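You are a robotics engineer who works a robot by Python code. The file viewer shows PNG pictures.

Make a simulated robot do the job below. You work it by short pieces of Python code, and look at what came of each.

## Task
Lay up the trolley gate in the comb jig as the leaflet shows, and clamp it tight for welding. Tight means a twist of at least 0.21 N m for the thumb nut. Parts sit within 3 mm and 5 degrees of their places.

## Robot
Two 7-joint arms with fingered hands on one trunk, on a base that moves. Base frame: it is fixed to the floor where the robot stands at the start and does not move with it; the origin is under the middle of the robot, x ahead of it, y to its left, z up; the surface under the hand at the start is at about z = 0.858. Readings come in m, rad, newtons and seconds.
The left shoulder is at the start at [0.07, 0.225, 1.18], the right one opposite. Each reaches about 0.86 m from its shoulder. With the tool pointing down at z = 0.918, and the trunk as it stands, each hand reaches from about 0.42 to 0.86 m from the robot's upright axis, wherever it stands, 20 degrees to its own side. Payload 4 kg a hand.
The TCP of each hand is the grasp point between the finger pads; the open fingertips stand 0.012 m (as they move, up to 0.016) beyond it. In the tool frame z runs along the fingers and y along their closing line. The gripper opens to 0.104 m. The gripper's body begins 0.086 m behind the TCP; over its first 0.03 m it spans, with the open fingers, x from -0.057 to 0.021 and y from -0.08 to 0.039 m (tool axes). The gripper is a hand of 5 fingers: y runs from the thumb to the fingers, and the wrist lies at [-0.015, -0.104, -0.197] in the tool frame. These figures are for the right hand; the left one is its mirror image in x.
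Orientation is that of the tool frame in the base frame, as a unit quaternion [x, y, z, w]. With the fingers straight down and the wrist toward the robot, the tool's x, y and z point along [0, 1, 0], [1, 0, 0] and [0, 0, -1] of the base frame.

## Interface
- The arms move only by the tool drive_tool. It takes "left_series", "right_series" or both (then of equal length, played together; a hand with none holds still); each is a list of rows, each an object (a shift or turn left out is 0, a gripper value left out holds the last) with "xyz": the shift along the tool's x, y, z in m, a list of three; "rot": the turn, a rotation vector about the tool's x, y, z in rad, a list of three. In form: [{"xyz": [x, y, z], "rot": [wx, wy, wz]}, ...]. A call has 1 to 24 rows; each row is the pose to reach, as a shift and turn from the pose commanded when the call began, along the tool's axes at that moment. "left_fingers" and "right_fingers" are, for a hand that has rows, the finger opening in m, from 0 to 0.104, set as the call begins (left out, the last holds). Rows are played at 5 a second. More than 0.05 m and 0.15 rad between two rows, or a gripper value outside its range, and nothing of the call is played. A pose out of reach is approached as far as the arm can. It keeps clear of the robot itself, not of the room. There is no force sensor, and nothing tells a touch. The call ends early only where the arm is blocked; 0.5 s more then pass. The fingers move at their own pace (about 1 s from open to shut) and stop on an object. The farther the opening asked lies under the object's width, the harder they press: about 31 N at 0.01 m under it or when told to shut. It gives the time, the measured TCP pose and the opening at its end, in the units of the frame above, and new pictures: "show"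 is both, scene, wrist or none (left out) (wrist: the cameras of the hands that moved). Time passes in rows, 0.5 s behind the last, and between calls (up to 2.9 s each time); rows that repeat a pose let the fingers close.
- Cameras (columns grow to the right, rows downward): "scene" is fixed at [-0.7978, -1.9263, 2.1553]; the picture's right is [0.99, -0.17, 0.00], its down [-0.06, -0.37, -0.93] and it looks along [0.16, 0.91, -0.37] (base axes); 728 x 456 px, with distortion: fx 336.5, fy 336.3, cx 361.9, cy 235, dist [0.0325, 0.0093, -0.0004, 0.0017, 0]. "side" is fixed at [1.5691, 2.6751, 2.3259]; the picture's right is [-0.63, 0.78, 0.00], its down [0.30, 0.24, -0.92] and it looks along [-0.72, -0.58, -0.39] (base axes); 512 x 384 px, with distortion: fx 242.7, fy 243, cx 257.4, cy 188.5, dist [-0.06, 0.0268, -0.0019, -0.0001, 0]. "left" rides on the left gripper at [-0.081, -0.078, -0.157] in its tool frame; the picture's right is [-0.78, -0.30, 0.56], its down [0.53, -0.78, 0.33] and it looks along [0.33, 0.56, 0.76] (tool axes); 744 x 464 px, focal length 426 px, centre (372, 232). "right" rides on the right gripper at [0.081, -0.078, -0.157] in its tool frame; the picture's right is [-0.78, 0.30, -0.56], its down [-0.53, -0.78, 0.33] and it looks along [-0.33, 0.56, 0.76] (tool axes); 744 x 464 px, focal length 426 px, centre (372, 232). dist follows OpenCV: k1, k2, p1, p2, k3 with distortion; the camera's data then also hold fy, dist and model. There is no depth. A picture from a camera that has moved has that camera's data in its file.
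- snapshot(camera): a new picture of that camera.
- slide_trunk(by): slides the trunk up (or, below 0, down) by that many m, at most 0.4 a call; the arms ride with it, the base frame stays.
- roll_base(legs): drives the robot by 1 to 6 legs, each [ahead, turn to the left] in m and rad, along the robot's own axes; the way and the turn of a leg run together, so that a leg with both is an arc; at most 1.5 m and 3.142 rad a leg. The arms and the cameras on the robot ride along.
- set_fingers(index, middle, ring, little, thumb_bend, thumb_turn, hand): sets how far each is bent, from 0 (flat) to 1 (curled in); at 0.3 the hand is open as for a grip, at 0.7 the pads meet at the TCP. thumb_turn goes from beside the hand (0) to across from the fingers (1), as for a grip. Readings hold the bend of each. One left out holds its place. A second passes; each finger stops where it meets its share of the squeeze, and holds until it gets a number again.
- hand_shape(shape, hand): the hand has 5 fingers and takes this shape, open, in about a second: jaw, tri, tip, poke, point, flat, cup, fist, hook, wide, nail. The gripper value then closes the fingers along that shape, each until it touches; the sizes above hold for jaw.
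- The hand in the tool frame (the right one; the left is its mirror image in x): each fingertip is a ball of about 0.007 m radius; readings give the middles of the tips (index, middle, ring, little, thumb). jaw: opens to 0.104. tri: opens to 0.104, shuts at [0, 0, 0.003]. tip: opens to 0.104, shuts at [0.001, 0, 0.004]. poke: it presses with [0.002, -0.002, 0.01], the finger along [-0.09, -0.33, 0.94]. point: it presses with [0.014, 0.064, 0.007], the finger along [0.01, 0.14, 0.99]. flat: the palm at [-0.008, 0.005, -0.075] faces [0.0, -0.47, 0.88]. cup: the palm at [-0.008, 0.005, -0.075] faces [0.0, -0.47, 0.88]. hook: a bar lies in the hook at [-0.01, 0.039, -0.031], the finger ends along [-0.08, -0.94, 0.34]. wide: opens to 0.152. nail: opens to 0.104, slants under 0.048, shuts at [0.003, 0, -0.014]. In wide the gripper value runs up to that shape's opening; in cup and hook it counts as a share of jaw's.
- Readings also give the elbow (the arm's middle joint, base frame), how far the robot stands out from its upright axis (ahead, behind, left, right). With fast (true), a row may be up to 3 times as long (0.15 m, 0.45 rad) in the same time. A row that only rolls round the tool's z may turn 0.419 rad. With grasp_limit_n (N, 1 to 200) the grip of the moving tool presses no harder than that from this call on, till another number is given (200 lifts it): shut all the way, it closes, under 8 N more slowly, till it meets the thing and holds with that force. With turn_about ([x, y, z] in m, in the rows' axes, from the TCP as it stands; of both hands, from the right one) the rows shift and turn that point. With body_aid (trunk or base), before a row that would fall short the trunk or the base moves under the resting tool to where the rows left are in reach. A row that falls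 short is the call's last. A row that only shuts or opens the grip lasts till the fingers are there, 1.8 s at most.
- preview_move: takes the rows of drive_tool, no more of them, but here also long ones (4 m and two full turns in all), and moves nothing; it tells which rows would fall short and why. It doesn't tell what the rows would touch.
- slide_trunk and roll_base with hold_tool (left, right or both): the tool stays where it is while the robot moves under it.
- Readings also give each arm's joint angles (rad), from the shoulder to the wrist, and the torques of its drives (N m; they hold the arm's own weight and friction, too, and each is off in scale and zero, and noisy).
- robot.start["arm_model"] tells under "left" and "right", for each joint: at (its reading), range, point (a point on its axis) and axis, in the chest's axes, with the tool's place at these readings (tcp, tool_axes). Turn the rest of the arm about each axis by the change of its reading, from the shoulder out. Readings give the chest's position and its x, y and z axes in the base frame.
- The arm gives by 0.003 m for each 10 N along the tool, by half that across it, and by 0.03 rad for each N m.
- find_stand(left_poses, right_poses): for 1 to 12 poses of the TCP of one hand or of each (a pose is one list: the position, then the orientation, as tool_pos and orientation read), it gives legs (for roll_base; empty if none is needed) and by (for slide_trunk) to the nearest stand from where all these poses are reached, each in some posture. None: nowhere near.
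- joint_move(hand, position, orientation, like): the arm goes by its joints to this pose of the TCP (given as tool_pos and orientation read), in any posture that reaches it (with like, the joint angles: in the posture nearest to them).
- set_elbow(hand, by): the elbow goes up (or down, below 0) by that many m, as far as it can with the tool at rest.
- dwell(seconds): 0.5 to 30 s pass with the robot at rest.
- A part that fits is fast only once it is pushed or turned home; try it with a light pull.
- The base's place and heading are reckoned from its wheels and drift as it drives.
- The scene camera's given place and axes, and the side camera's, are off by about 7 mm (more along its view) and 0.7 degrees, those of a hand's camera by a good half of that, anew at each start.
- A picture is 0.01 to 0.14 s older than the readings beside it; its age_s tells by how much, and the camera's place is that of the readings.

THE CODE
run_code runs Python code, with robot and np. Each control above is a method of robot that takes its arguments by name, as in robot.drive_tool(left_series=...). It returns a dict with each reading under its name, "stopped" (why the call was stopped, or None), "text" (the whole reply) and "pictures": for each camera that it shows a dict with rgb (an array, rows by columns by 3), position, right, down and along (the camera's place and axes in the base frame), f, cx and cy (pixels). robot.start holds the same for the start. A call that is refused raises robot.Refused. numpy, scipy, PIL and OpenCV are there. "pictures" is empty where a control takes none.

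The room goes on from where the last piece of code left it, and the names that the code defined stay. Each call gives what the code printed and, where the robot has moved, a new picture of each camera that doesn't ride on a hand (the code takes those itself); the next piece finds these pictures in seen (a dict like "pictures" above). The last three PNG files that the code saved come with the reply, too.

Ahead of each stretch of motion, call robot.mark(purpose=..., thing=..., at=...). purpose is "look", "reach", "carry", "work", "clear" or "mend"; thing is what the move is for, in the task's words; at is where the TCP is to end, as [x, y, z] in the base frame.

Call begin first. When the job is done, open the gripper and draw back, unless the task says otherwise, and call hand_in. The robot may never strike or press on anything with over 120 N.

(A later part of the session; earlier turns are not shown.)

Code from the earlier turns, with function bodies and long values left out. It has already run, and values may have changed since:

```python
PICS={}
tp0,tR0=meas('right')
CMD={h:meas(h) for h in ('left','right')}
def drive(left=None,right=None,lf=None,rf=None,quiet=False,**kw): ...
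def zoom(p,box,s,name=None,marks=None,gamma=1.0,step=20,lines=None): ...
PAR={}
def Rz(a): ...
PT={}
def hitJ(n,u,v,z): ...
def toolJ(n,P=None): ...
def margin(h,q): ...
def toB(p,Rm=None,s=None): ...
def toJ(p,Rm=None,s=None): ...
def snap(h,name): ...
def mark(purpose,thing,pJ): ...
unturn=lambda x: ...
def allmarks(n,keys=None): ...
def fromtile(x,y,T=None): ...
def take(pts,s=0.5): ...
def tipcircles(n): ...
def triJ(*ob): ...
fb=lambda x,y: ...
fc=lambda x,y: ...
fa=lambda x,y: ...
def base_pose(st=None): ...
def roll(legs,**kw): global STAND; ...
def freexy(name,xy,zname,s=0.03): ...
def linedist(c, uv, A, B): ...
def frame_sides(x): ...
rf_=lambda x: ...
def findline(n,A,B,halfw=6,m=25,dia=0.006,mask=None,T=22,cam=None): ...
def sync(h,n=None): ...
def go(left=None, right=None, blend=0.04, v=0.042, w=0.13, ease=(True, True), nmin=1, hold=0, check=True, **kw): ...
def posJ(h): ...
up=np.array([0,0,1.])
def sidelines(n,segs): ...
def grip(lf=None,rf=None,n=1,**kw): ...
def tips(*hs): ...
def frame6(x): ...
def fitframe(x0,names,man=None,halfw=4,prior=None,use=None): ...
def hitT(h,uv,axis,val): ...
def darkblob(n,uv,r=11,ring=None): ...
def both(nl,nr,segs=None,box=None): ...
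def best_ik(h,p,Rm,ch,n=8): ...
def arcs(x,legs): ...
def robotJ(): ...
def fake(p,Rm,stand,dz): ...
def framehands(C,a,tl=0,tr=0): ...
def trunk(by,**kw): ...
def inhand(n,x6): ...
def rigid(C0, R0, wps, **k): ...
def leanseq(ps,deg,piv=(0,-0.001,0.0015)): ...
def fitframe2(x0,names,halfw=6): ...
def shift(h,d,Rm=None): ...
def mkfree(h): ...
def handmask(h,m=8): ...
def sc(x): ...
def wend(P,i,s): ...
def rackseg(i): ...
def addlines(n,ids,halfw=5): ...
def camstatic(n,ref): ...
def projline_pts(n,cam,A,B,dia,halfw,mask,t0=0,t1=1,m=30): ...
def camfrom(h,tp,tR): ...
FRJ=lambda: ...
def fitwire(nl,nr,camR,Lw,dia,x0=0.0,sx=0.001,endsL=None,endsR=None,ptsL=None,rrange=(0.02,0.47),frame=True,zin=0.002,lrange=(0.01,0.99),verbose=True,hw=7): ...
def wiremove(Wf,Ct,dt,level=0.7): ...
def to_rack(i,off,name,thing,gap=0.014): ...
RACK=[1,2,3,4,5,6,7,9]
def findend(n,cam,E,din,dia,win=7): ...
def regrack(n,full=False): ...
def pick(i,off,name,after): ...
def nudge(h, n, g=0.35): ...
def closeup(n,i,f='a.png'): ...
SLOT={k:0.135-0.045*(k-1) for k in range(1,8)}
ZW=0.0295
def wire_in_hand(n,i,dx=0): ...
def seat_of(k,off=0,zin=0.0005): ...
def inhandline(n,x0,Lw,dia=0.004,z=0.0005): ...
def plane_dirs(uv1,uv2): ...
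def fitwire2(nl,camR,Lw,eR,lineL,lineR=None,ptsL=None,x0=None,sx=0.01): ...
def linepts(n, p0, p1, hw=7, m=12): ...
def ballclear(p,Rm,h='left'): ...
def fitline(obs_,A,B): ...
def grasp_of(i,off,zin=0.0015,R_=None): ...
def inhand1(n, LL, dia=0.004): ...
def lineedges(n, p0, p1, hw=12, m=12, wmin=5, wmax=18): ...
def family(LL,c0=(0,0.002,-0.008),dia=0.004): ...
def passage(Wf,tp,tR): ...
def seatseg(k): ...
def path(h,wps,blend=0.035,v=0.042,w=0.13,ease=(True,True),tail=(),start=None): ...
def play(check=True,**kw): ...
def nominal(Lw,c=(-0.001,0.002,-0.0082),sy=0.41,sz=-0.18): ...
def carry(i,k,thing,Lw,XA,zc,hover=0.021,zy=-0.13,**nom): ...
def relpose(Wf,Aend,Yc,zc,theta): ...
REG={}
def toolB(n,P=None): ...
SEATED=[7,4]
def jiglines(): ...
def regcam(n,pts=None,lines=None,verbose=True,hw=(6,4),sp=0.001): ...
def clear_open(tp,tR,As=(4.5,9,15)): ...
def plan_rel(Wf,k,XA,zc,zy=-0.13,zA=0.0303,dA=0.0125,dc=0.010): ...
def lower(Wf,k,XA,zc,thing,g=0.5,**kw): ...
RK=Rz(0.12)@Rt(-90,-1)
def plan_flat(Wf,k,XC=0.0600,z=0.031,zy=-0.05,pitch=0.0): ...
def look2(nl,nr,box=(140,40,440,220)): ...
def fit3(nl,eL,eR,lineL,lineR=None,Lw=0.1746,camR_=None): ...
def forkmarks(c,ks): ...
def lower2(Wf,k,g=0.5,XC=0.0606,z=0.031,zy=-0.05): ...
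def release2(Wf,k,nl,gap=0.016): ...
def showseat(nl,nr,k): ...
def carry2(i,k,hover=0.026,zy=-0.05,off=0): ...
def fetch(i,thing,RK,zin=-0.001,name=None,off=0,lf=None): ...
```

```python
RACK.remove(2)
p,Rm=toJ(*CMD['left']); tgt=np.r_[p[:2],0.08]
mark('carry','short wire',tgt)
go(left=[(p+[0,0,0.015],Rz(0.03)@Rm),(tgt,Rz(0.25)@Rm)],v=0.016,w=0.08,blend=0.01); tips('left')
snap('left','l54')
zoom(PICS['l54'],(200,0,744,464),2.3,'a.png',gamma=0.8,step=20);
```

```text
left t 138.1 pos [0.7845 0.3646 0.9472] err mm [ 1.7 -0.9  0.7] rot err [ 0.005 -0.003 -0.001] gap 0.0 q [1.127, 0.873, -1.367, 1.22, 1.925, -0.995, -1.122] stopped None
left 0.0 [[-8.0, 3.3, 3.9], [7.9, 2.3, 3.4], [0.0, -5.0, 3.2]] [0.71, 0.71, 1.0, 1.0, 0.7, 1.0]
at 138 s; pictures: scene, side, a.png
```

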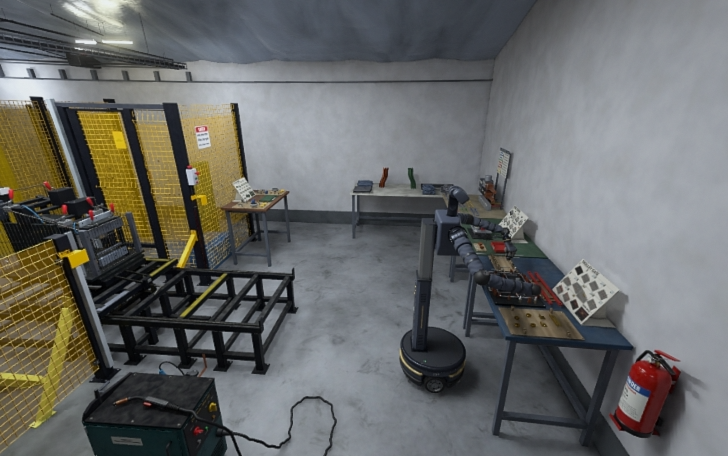

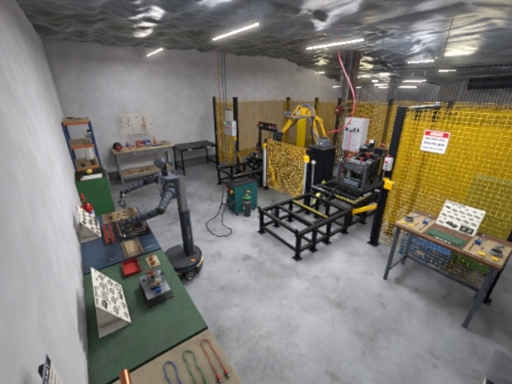

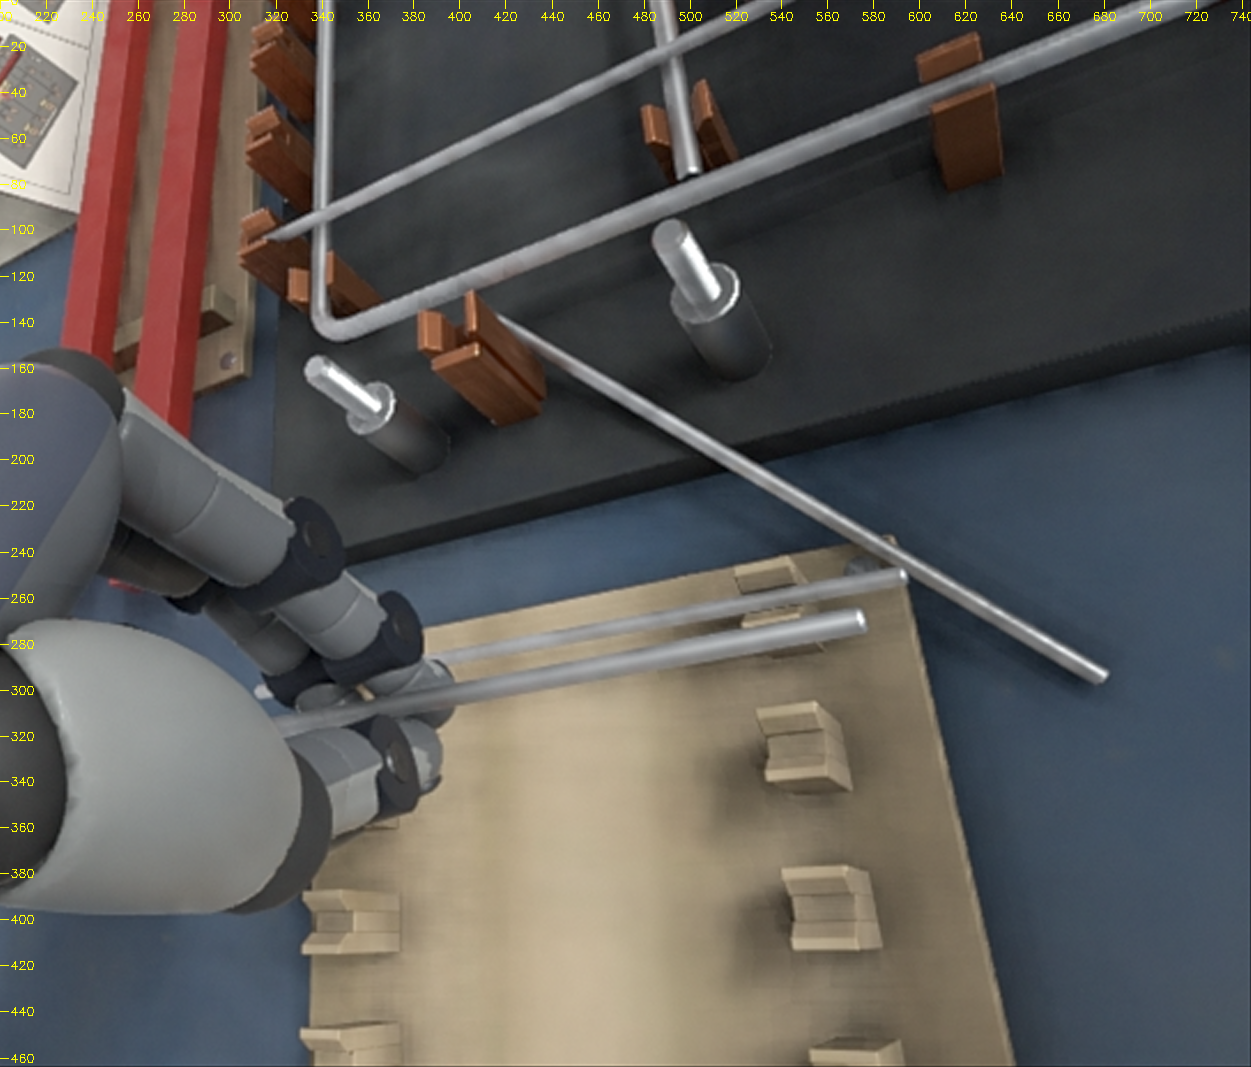

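```python
def carry3(k,hover=0.028,zy=-0.05,c=(0.001,0.0025,-0.0078),sy=0.34,sz=-0.11):
    Wn=nominal(0.1746,c=c,sy=sy,sz=sz)
    tp,tR,p2,Rh=plan_flat(Wn,k,XC=0.0606,zy=zy)
    p,Rm=toJ(*CMD['left']); tgt=p2+hover*up
    mark('carry','short wire',tgt)
    ps=path('left',[(np.r_[p[0],p[1]-0.04,0.095],Rm),(np.r_[tgt[0],tgt[1]+0.012,0.092],Rh),(tgt+0.012*up,Rh)],v=0.034,w=0.11,tail=[(tgt+z*up,Rh) for z in (0.004,0)])
    play(left=ps); tips('left')
carry3(5,zy=0.06)
look2('l55','r40')
```

```text
left t 141.7 pos [0.6856 0.0173 0.9179] err mm [-0.2 -0.2 -0.1] rot err [-0.004 -0.004  0.002] gap 0.0 q [1.204, 0.119, -1.569, 1.021, 1.59, -0.855, -0.456] stopped None
left 0.0 [[-8.0, 3.3, 3.9], [7.9, 2.3, 3.4], [0.0, -5.0, 3.2]] [0.71, 0.71, 1.0, 1.0, 0.7, 1.0]
l55 corr [-0.9 -0.4 -1.3  1.   0.4 -0.3] lines [(19, -0.4), (12, -0.0), (22, -0.8), (16, -0.1), (10, -0.0)] pts []
at 142 s; pictures: scene, side, a.png, b.png
```

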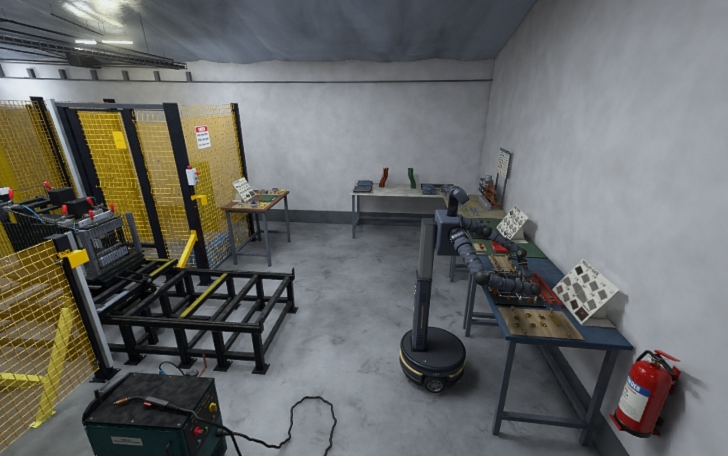

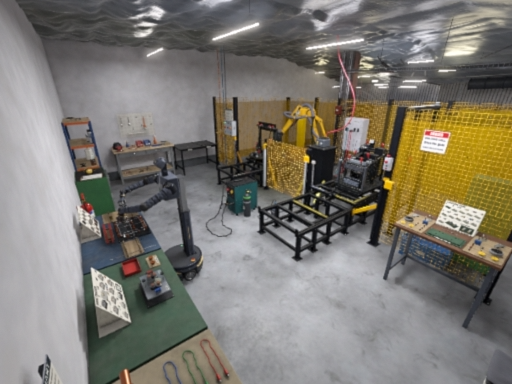

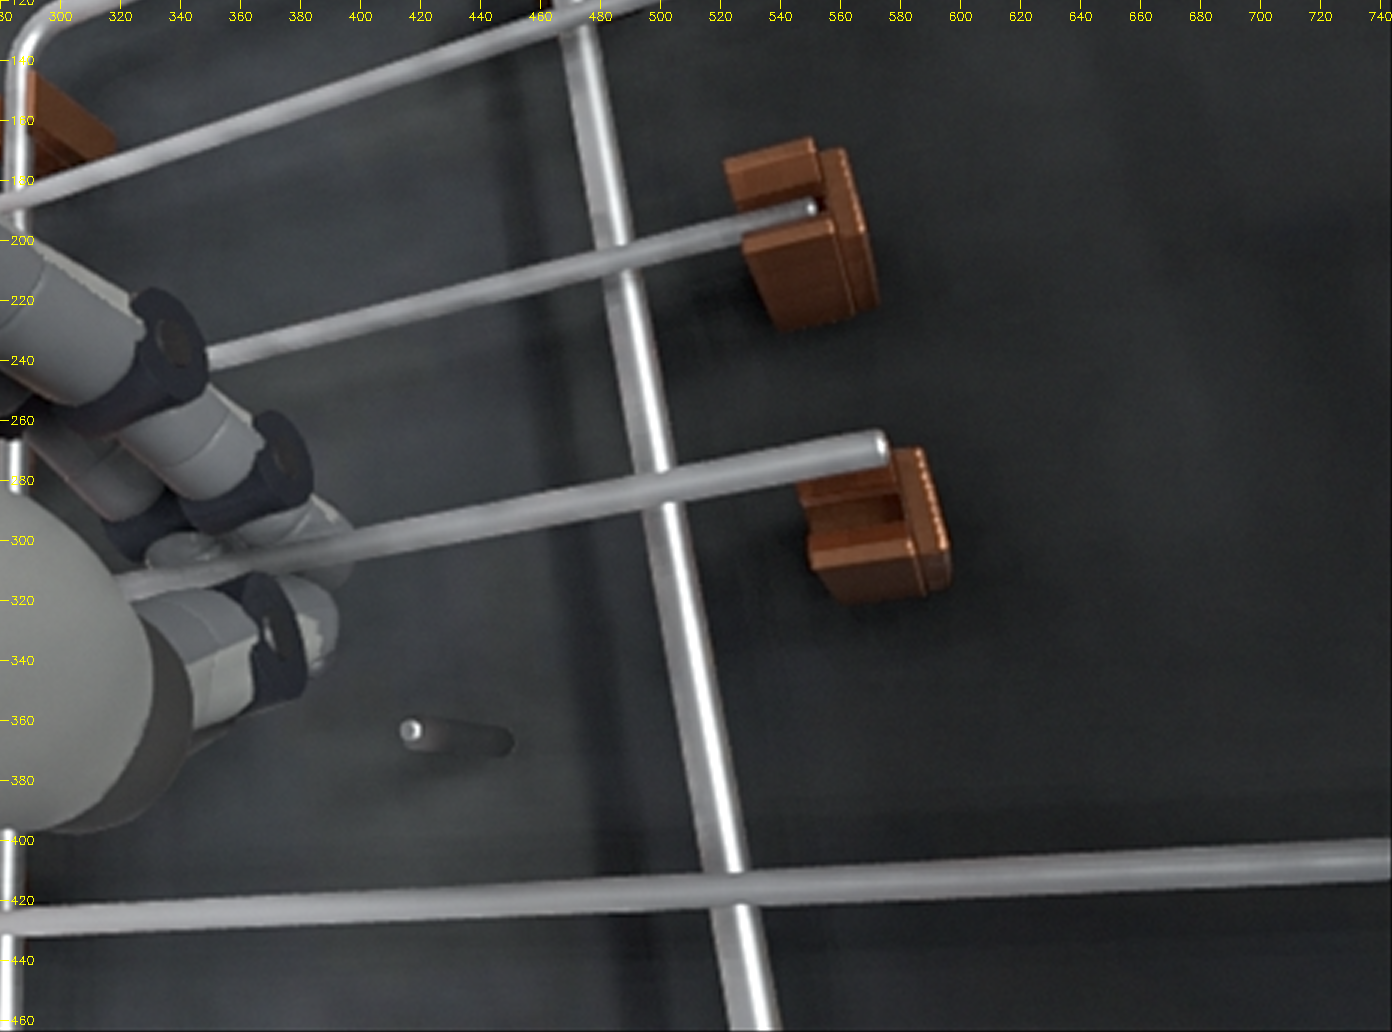

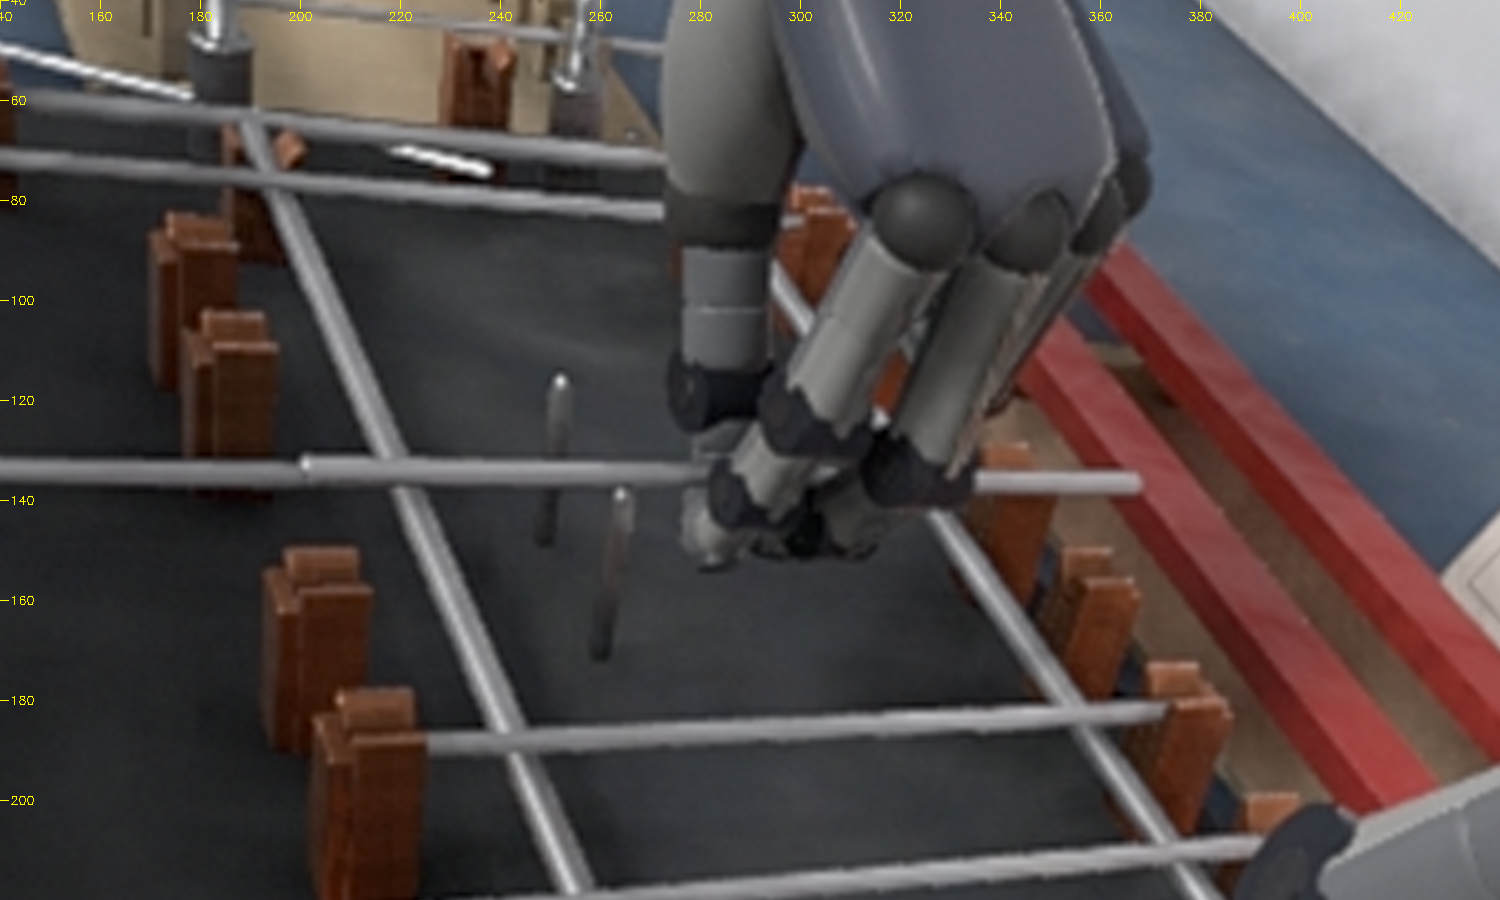

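```python
LL=lineedges('l55',(410,297.5),(540,275),m=10)
Wf=fit3('l55',(574,268.8),{-1:(201,133.3),1:(367.3,136.5)},LL[:,:2])
REG['r40']=REG['r33']
hub=triJ(('l55',370.5,333),('r40',277.3,118)); print(hub)
hub=np.asarray(hub[0] if isinstance(hub,tuple) else hub)
tp0,tR0=toolJ('l55'); hubT=tR0.T@(hub-tp0); print('thumb hub face in tool',hubT*1000)
hi=triJ(('l55',375,272),('r40',285.5,138)); hi=np.asarray(hi[0] if isinstance(hi,tuple) else hi); hiT=tR0.T@(hi-tp0); print('index hub',hiT*1000)
def segd(P,a,b):
    t=np.clip((P-a)@(b-a)/((b-a)@(b-a)),0,1); return np.linalg.norm(P-a-t*(b-a))
def pinclear(tp,tR,op,pin):
    best=9
    for z in np.linspace(0,0.039,40):
        P=tR.T@(np.array([pin[0],pin[1],z])-tp)
        hc=np.array([0,hubT[1]-op*0.75,hubT[2]]); ball=np.array([0,-0.005-op,0.003])
        d1=segd(P,ball,hc)-0.0075
        q=P-hc; d2=np.hypot(max(abs(q[0])-abs(hubT[0]),0),max(np.hypot(q[1],q[2])-0.008,0))
        hc2=np.array([-0.009,hiT[1]+op*0.8,hiT[2]]); ball2=np.array([-0.009,0.003+op,0.004])
        d3=segd(P,ball2,hc2)-0.0075
        q=P-hc2; d4=np.hypot(max(abs(q[0])-0.009,0),max(np.hypot(q[1],q[2])-0.008,0))
        best=min(best,d1,d2,d3,d4)
    return (best-0.0022)*1000
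for zy in (-0.05,0.06):
    tp,tR,p2,R2=plan_flat(Wf,5,XC=0.0606,z=0.031,zy=zy); print(zy,[pinclear(tp,tR,op,(0.0397,-0.0225)).round(1) for op in (0,0.005,0.009,0.011)])
```

```text
cost 0.5 in hand [  1.4   2.2  -8.8 327.9 -93.4] A [-27.8 -46.3  59.1] B [146.8 -43.9  57.3] C [ 59.5 -45.1  58.2] cmd-meas [1.5 0.5 1.8]
Traceback (most recent call last):
  File "code122", line 5, in <module>
    hub=triJ(('l55',370.5,333),('r40',277.3,118)); print(hub)
  File "code21", line 4, in triJ
    for n,uv in ob:
        ^^^^
ValueError: too many values to unpack (expected 2)
at 142 s; pictures: none, as the robot has not moved
```

```python
hub=triJ(('l55',(370.5,333)),('r40',(277.3,118))); print(hub)
hub=np.asarray(hub[0] if isinstance(hub,tuple) else hub)
tp0,tR0=toolJ('l55'); hubT=tR0.T@(hub-tp0); print('thumb hub face in tool',hubT*1000)
hi=triJ(('l55',(375,272)),('r40',(285.5,138))); hi=np.asarray(hi[0] if isinstance(hi,tuple) else hi); hiT=tR0.T@(hi-tp0); print('index hub',hiT*1000)
def segd(P,a,b):
    t=np.clip((P-a)@(b-a)/((b-a)@(b-a)),0,1); return np.linalg.norm(P-a-t*(b-a))
def pinclear(tp,tR,op,pin):
    best=9
    for z in np.linspace(0,0.039,40):
        P=tR.T@(np.array([pin[0],pin[1],z])-tp)
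        hc=np.array([0,hubT[1]-op*0.75,hubT[2]]); ball=np.array([0,-0.005-op,0.003])
        d1=segd(P,ball,hc)-0.0075
        q=P-hc; d2=np.hypot(max(abs(q[0])-abs(hubT[0]),0),max(np.hypot(q[1],q[2])-0.008,0))
        hc2=np.array([-0.009,hiT[1]+op*0.8,hiT[2]]); ball2=np.array([-0.009,0.003+op,0.004])
        d3=segd(P,ball2,hc2)-0.0075
        q=P-hc2; d4=np.hypot(max(abs(q[0])-0.009,0),max(np.hypot(q[1],q[2])-0.008,0))
        best=min(best,d1,d2,d3,d4)
    return (best-0.0022)*1000
for zy in (-0.05,0.06):
    tp,tR,p2,R2=plan_flat(Wf,5,XC=0.0606,z=0.031,zy=zy); print(zy,[pinclear(tp,tR,op,(0.0397,-0.0225)).round(1) for op in (0,0.005,0.009,0.011)])
    tp,tR,p2,R2=plan_flat(Wf,3,XC=0.0606,z=0.031,zy=zy); print(' slot 3',zy,[pinclear(tp,tR,op,(0.0397,0.0225)).round(1) for op in (0,0.005,0.009,0.011)])
```

```text
[ 45.1 -32.9  69.6   0.1]
Traceback (most recent call last):
  File "code123", line 4, in <module>
    tp0,tR0=toolJ('l55'); hubT=tR0.T@(hub-tp0); print('thumb hub face in tool',hubT*1000)
                                      ~~~^~~~
ValueError: operands could not be broadcast together with shapes (4,) (3,)
at 142 s; pictures: none, as the robot has not moved
```

```python
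tri=lambda *o: np.asarray(triJ(*o))[:3]/1000
tp0,tR0=toolJ('l55'); hubT=tR0.T@(tri(('l55',(370.5,333)),('r40',(277.3,118)))-tp0); print('thumb hub face in tool',hubT*1000)
hiT=tR0.T@(tri(('l55',(375,272)),('r40',(285.5,138)))-tp0); print('index hub',hiT*1000)
def segd(P,a,b):
    t=np.clip((P-a)@(b-a)/((b-a)@(b-a)),0,1); return np.linalg.norm(P-a-t*(b-a))
def pinclear(tp,tR,op,pin):
    best=9
    for z in np.linspace(0,0.039,40):
        P=tR.T@(np.array([pin[0],pin[1],z])-tp)
        hc=np.array([0,hubT[1]-op*0.75,hubT[2]]); ball=np.array([0,-0.005-op,0.003])
        d1=segd(P,ball,hc)-0.0075
        q=P-hc; d2=np.hypot(max(abs(q[0])-abs(hubT[0]),0),max(np.hypot(q[1],q[2])-0.008,0))
        hc2=np.array([-0.009,hiT[1]+op*0.8,hiT[2]]); ball2=np.array([-0.009,0.003+op,0.004])
        d3=segd(P,ball2,hc2)-0.0075
        q=P-hc2; d4=np.hypot(max(abs(q[0])-0.009,0),max(np.hypot(q[1],q[2])-0.008,0))
        best=min(best,d1,d2,d3,d4)
    return (best-0.0022)*1000
for zy in (-0.05,0.06):
    tp,tR,p2,R2=plan_flat(Wf,5,XC=0.0606,z=0.031,zy=zy); print(zy,[pinclear(tp,tR,op,(0.0397,-0.0225)).round(1) for op in (0,0.005,0.009,0.011)])
    tp,tR,p2,R2=plan_flat(Wf,3,XC=0.0606,z=0.031,zy=zy); print(' slot 3',zy,[pinclear(tp,tR,op,(0.0397,0.0225)).round(1) for op in (0,0.005,0.009,0.011)])
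```

```text
thumb hub face in tool [ -8.8751 -14.9726 -17.9577]
index hub [-16.3723   9.7923 -12.6181]
-0.05 [np.float64(2.1), np.float64(0.9), np.float64(0.7), np.float64(0.6)]
 slot 3 -0.05 [np.float64(5.3), np.float64(5.0), np.float64(4.9), np.float64(4.9)]
0.06 [np.float64(2.9), np.float64(0.8), np.float64(0.5), np.float64(0.5)]
 slot 3 0.06 [np.float64(5.3), np.float64(5.1), np.float64(5.0), np.float64(5.0)]
at 142 s; pictures: none, as the robot has not moved
```

```python
tp,tR,p2,R2=plan_flat(Wf,5,XC=0.0608,z=0.0338,zy=0.03,pitch=-0.036); print([pinclear(tp,tR,op,(0.0397,-0.0225)).round(1) for op in (0,0.005,0.009,0.011)])
def lower2(Wf,k,g=0.5,XC=0.0606,z=0.031,zy=-0.05,pitch=0):
    tp,tR,p2,R2=plan_flat(Wf,k,XC=XC,z=z,zy=zy,pitch=pitch)
    p2=p2-(toJ(*CMD['left'])[0]-Wf['tp'])*g
    mark('carry','short wire',p2)
    ps=path('left',[(p2+0.014*up,R2)],v=0.006,w=0.06,tail=[(p2+z_*up,R2) for z_ in (0.008,0.003,0)])
    play(left=ps); return tp,tR
tp,tR=lower2(Wf,5,g=0.3,XC=0.0608,z=0.0338,zy=0.03,pitch=-0.036)
look2('l56','r41'); print(toolJ('l56')[0],tp)
```

```text
[np.float64(3.9), np.float64(1.6), np.float64(0.9), np.float64(0.8)]
left t 142.9 pos [0.6863 0.018  0.8943] err mm [-0.   1.   1.2] rot err [ 0.002 -0.002 -0.002] gap 0.0 q [1.161, 0.084, -1.555, 0.909, 1.674, -0.852, -0.592] stopped None
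l56 corr [-1.  -1.1 -0.8  0.9  0.2 -0. ] lines [(16, -0.6), (11, 0.1), (21, -0.7), (17, -0.1), (9, -0.6)] pts []
[ 0.0573 -0.0427  0.0269] [ 0.0576 -0.0431  0.0254]
at 143 s; pictures: scene, side, a.png, b.png
```

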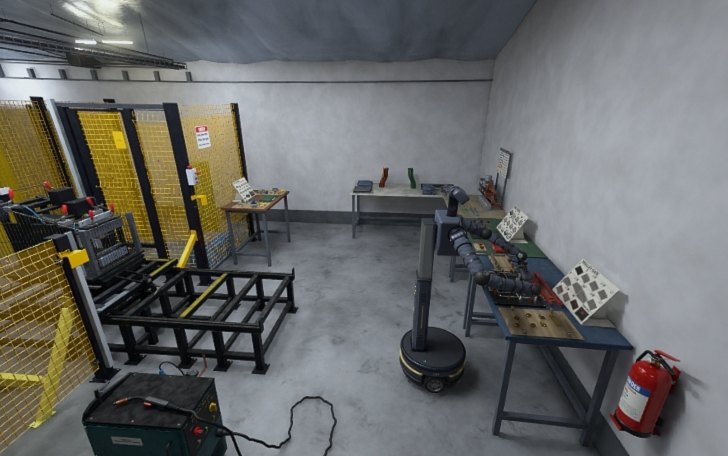

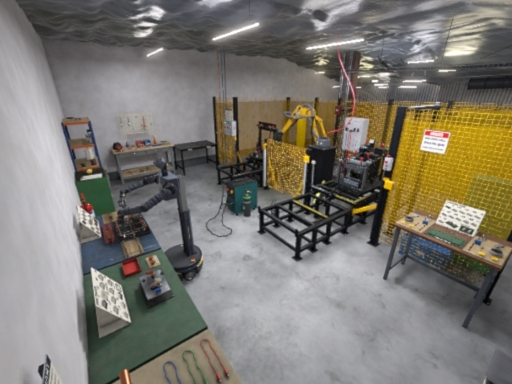

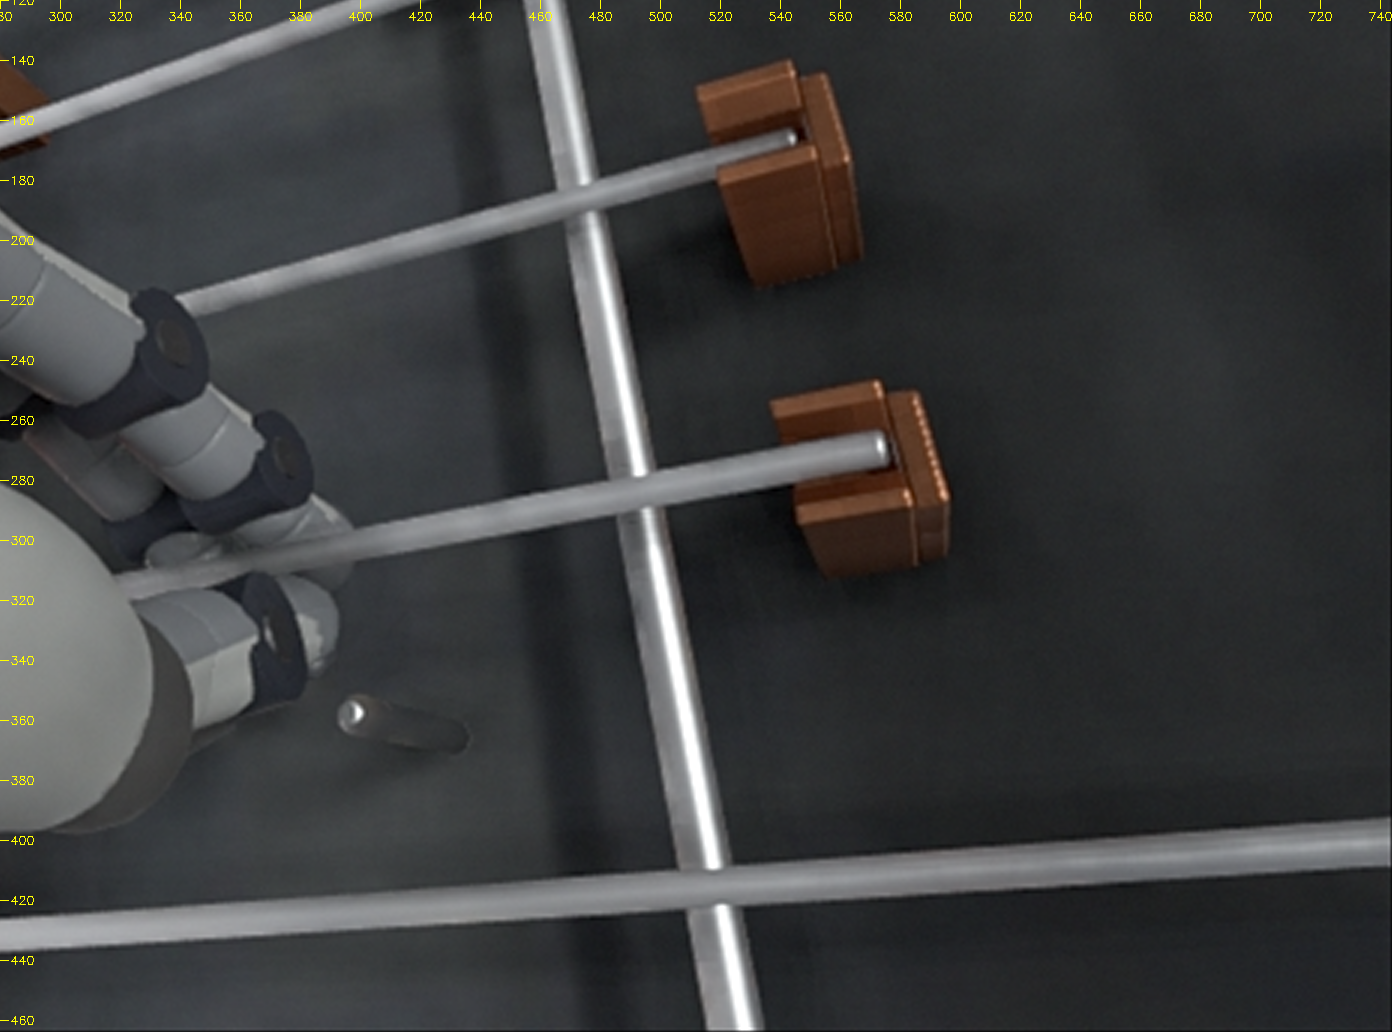

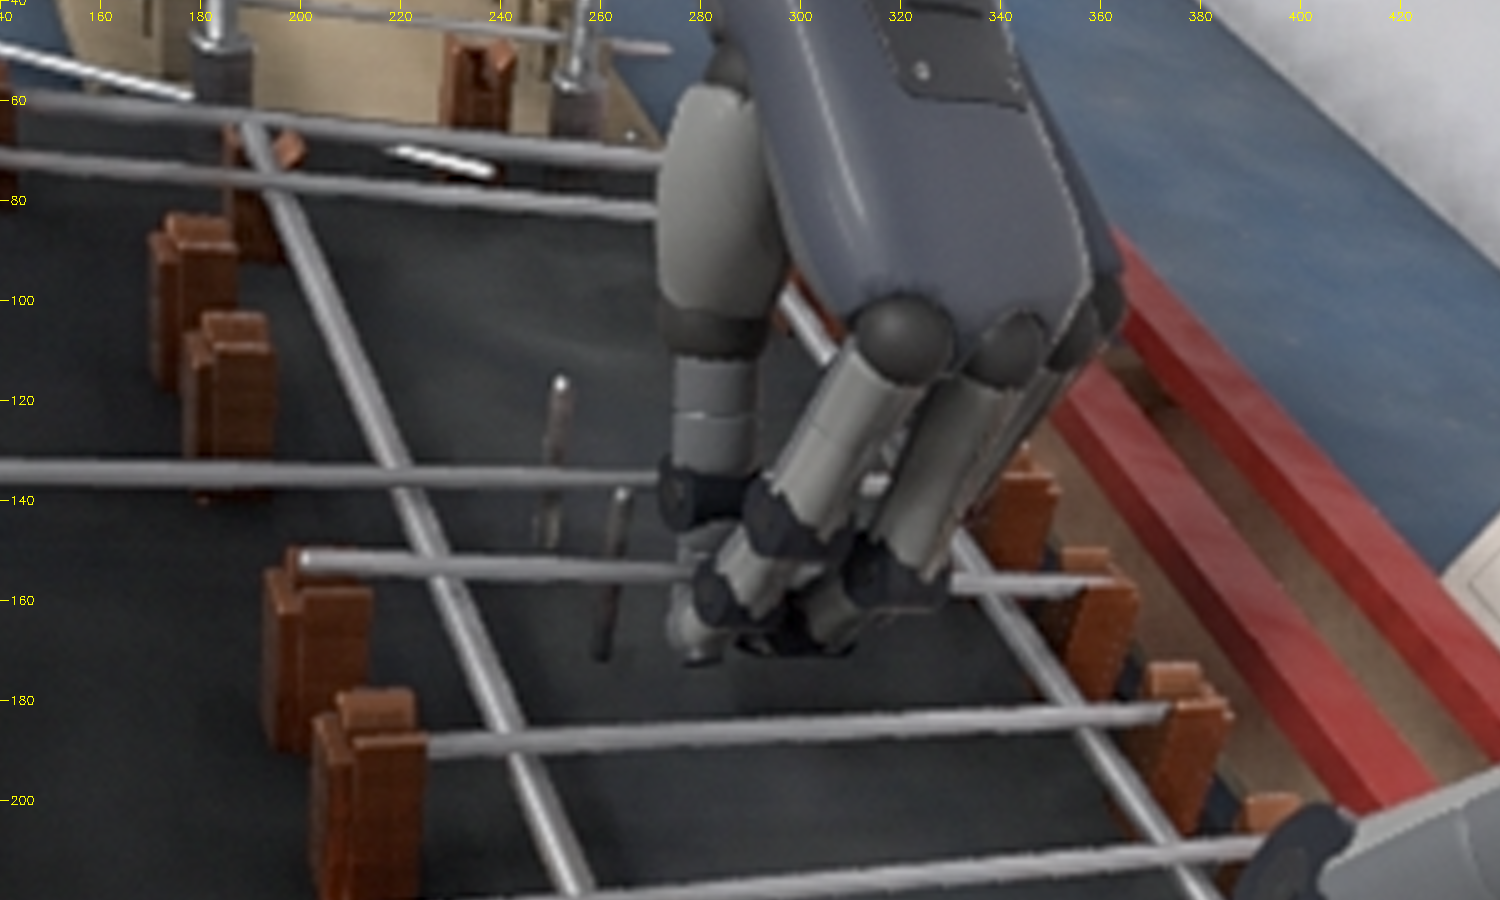

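```python
def release2(Wf,k,nl,gap=0.016,dx=0.0,hold=1):
    tp,tR=toolJ(nl); pa=passage(Wf,tp,tR); dy=SLOT[k]-pa[1]; dz=ZW-pa[2]
    p,Rm=toJ(*CMD['left']); print('shift',dy,dz)
    mark('clear','short wire',p+[dx,dy,0.045])
    ps=[CMD['left']]*hold+[toB(p+d,Rm) for d in ([dx*0.7,dy*0.7,dz*0.4],[dx,dy,dz*1.2+0.001],[dx,dy,0.028],[dx,dy,0.045])]
    drive(left=ps,lf=gap)
release2(Wf,5,'l56',gap=0.014,dx=0.002)
snap('left','l57'); snap('right','r42'); regcam('l57'); SEATED.append(5)
showseat('l57','r42',5)
```

```text
shift -0.004291722085467187 0.005714644132781246
left t 145.0 pos [0.6876 0.0117 0.9363] err mm [ 0.4 -0.7 -1.8] rot err [-0.002  0.    -0.004] gap 0.0151 q [1.225, 0.106, -1.534, 0.986, 1.658, -0.904, -0.511] stopped None
l57 corr [-0.2  0.6 -0.6  2.1  0.  -0.2] lines [(25, -0.4), (12, -0.0), (21, -0.9), (19, 0.4), (11, -0.8)] pts []
at 145 s; pictures: scene, side, a.png, b.png
```

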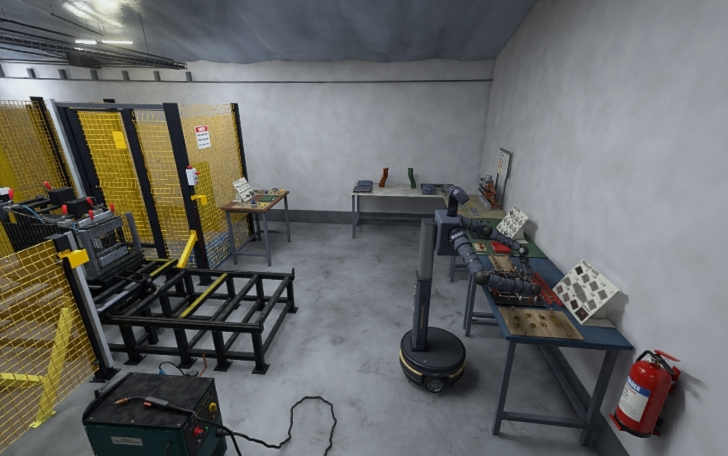

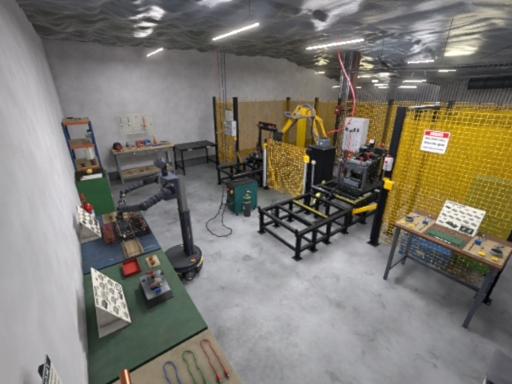

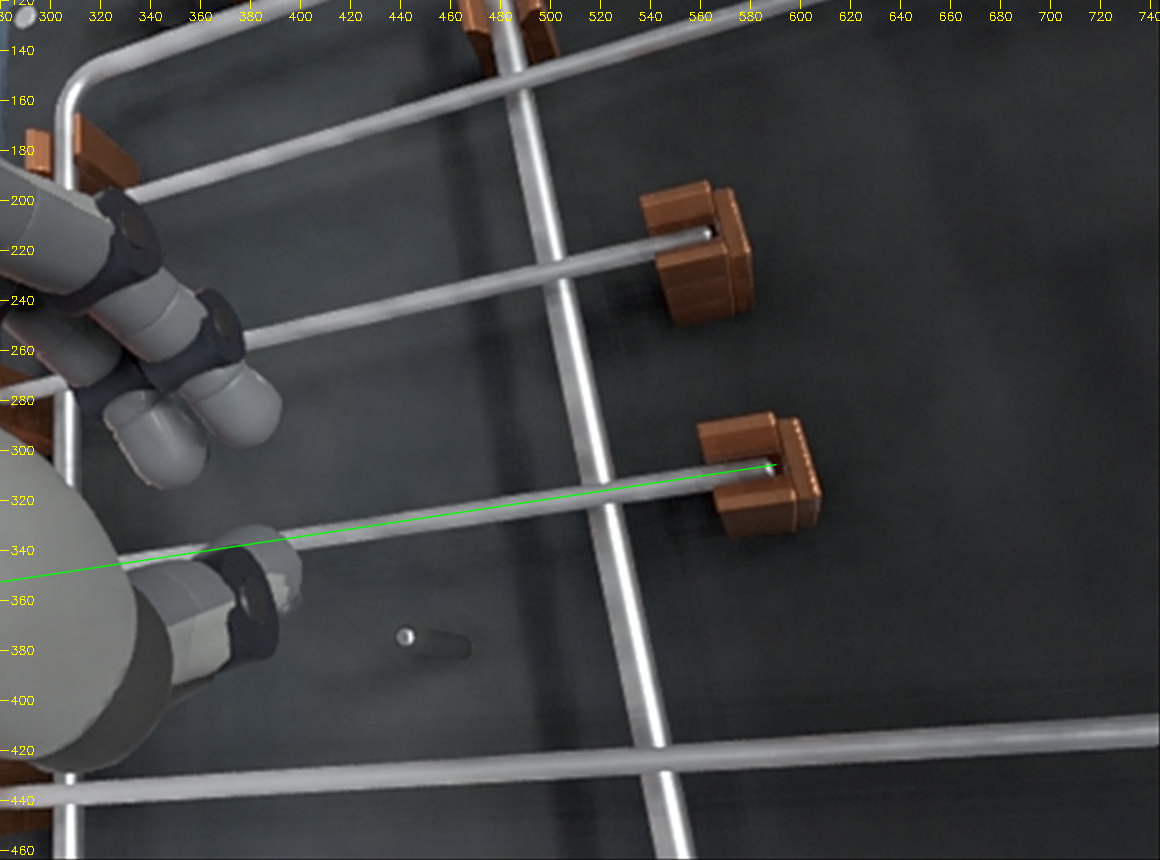

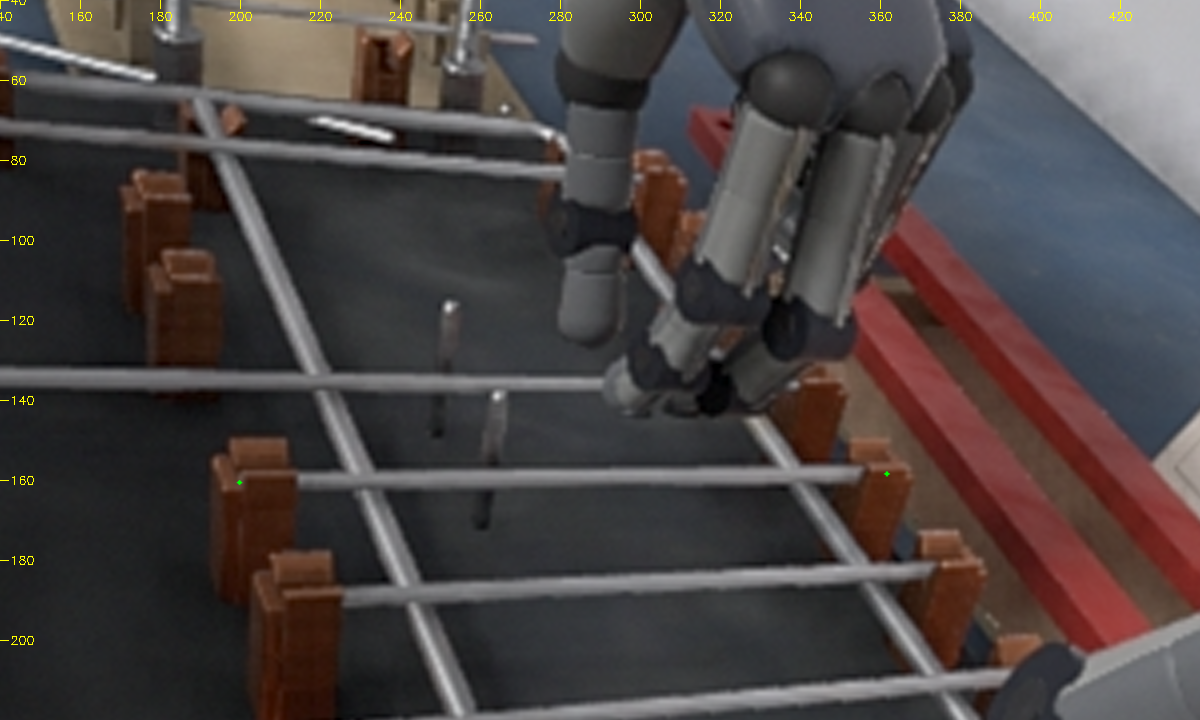

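```python
fetch(1,'short wire',RK,name='l58',lf=0.0108,off=-0.0005,zin=-0.0015); tips('left')
for n in ('l52','l54','l58'): regcam(n)
print(triJ(('l52',(639,200)),('l54',(680.5,294)),('r39',(129.6,47))))
```

```text
left t 148.1 pos [0.7746 0.3361 0.8816] err mm [-1.1  1.5  0.9] rot err [-0.001 -0.001  0.001] gap 0.011 q [1.047, 0.682, -1.346, 0.974, 1.957, -1.091, -1.454] stopped None
14 rows; wire in hand [ 0.9008  0.5727 -1.0826]
left 0.011 [[-9.5, 11.7, 3.8], [8.1, 12.3, 4.4], [0.0, -13.5, 3.3]] [0.65, 0.66, 0.95, 0.96, 0.65, 1.0]
l52 corr [ 0.1 -0.1  0.6 -0.3 -0.1  0.1] lines [(10, -0.0), (14, 0.2), (9, -0.3)] pts []
l54 corr [-0.3  0.3 -0.5  0.3  0.  -0.3] lines [(9, -0.0), (22, -0.1), (13, -0.4)] pts []
l58 corr [-1.   0.1 -0.7  0.4  0.1 -0.5] lines [(10, 0.1), (15, 0.1), (11, -0.2)] pts []
[-54.7 307.7 -13.7   0.4]
at 148 s; pictures: scene, side, a.png
```

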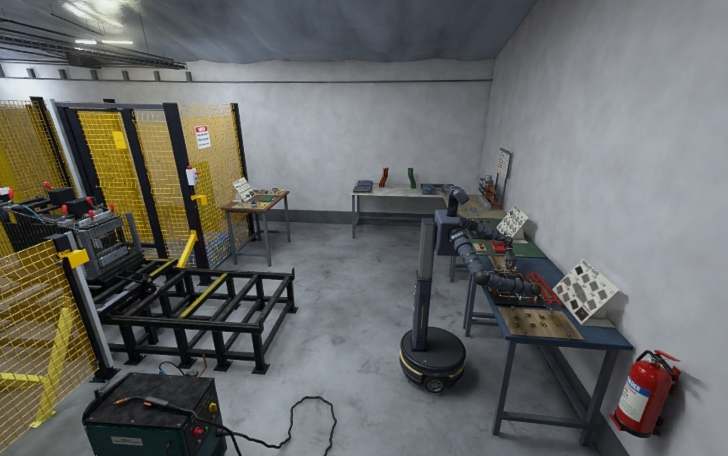

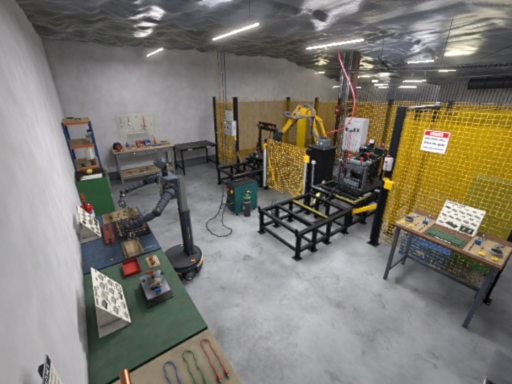

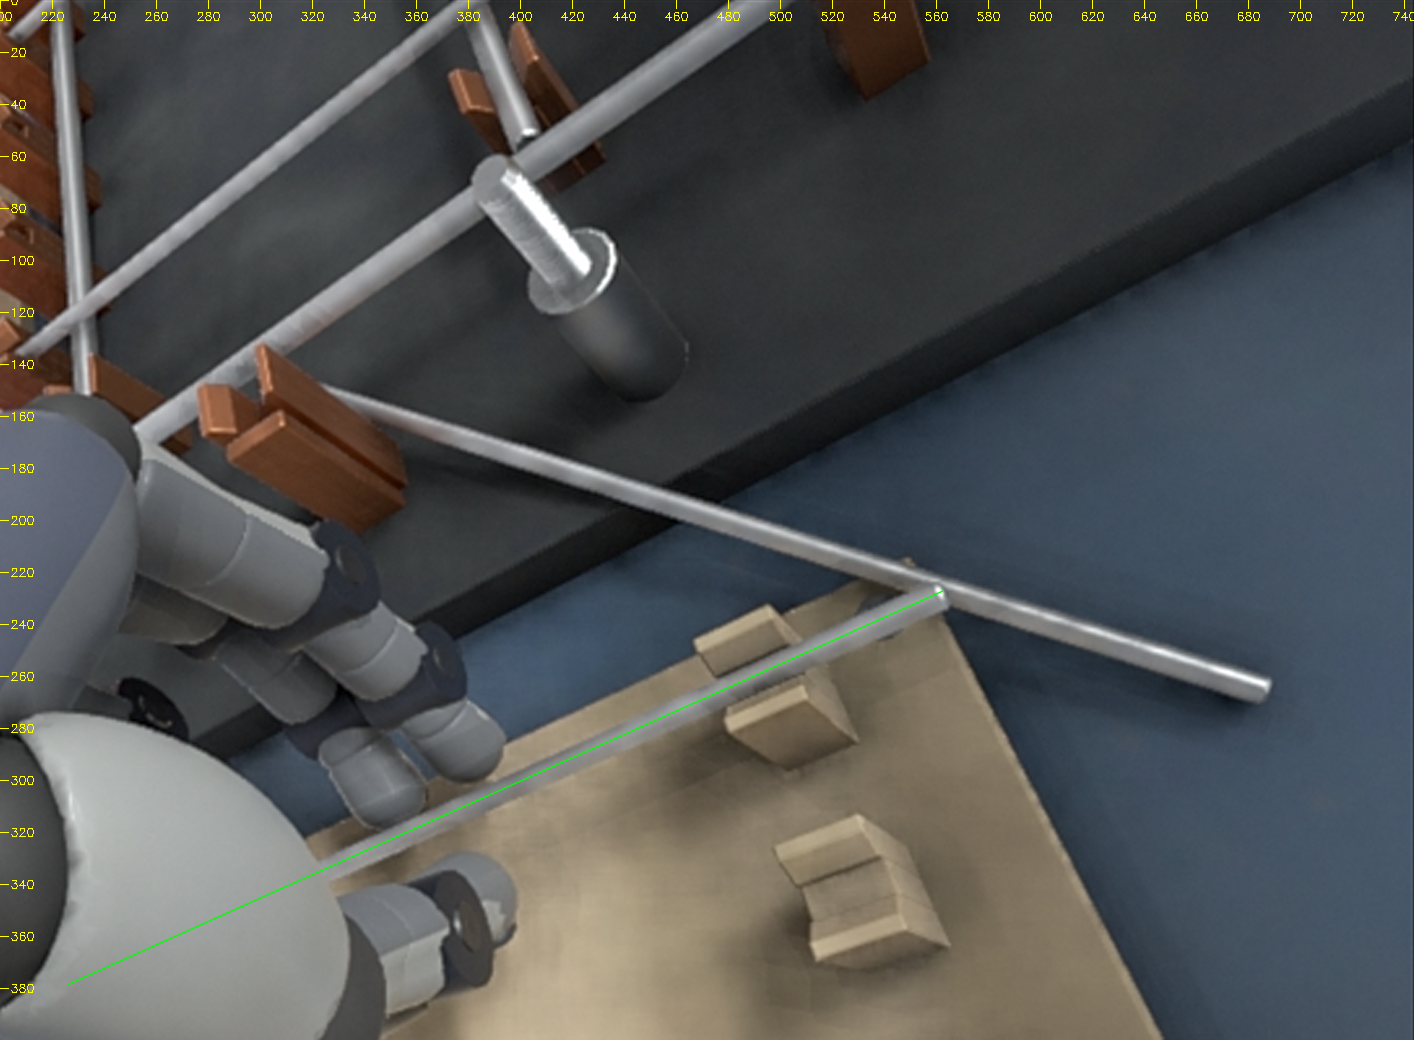

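```python
def carry4(k,hover=0.028,zy=-0.05,c=(0.0005,0.0023,-0.0082),sy=0.33,sz=-0.10):
    Wn=nominal(0.1746,c=c,sy=sy,sz=sz)
    tp,tR,p2,Rh=plan_flat(Wn,k,XC=0.0606,zy=zy)
    p,Rm=toJ(*CMD['left']); tgt=p2+hover*up
    mark('carry','short wire',tgt)
    ps=[toB(p+[0,0,0.005],Rm),toB(p+[0,0,0.016],Rz(0.03)@Rm),toB(p+[0,0,0.032],Rz(0.09)@Rm)]
    ps+=path('left',[(np.r_[p[0],p[1],0.098],Rz(0.22)@Rm),(np.r_[tgt[0],tgt[1]+0.012,0.095],Rh),(tgt+0.012*up,Rh)],v=0.03,w=0.09,blend=0.025,ease=(True,True),tail=[(tgt+z*up,Rh) for z in (0.004,0)],start=ps[-1])
    play(left=ps); tips('left')
grip(lf=0,grasp_limit_n=5,quiet=True); tips('left'); RACK.remove(1)
carry4(3)
look2('l59','r43',box=(140,30,400,170))
```

```text
left 0.0 [[-8.6, 3.9, 4.8], [8.5, 2.6, 3.4], [0.1, -5.7, 2.0]] [0.71, 0.71, 0.96, 0.97, 0.71, 1.0]
left t 153.0 pos [0.7068 0.1017 0.9186] err mm [-2.6 -1.7  1.3] rot err [-0.001 -0.009  0.001] gap 0.0 q [1.148, 0.384, -1.491, 1.185, 1.723, -0.829, -0.667] stopped None
left 0.0 [[-8.1, 2.8, 3.5], [8.5, 2.6, 3.4], [0.1, -5.7, 2.0]] [0.71, 0.71, 1.0, 1.0, 0.71, 1.0]
l59 corr [-0.1 -0.  -0.1  0.9 -0.1 -0.1] lines [(7, -0.3), (8, -0.3), (21, 0.2), (14, -0.3), (15, 0.4), (25, -0.4), (18, -0.6)] pts []
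at 153 s; pictures: scene, side, a.png, b.png
```

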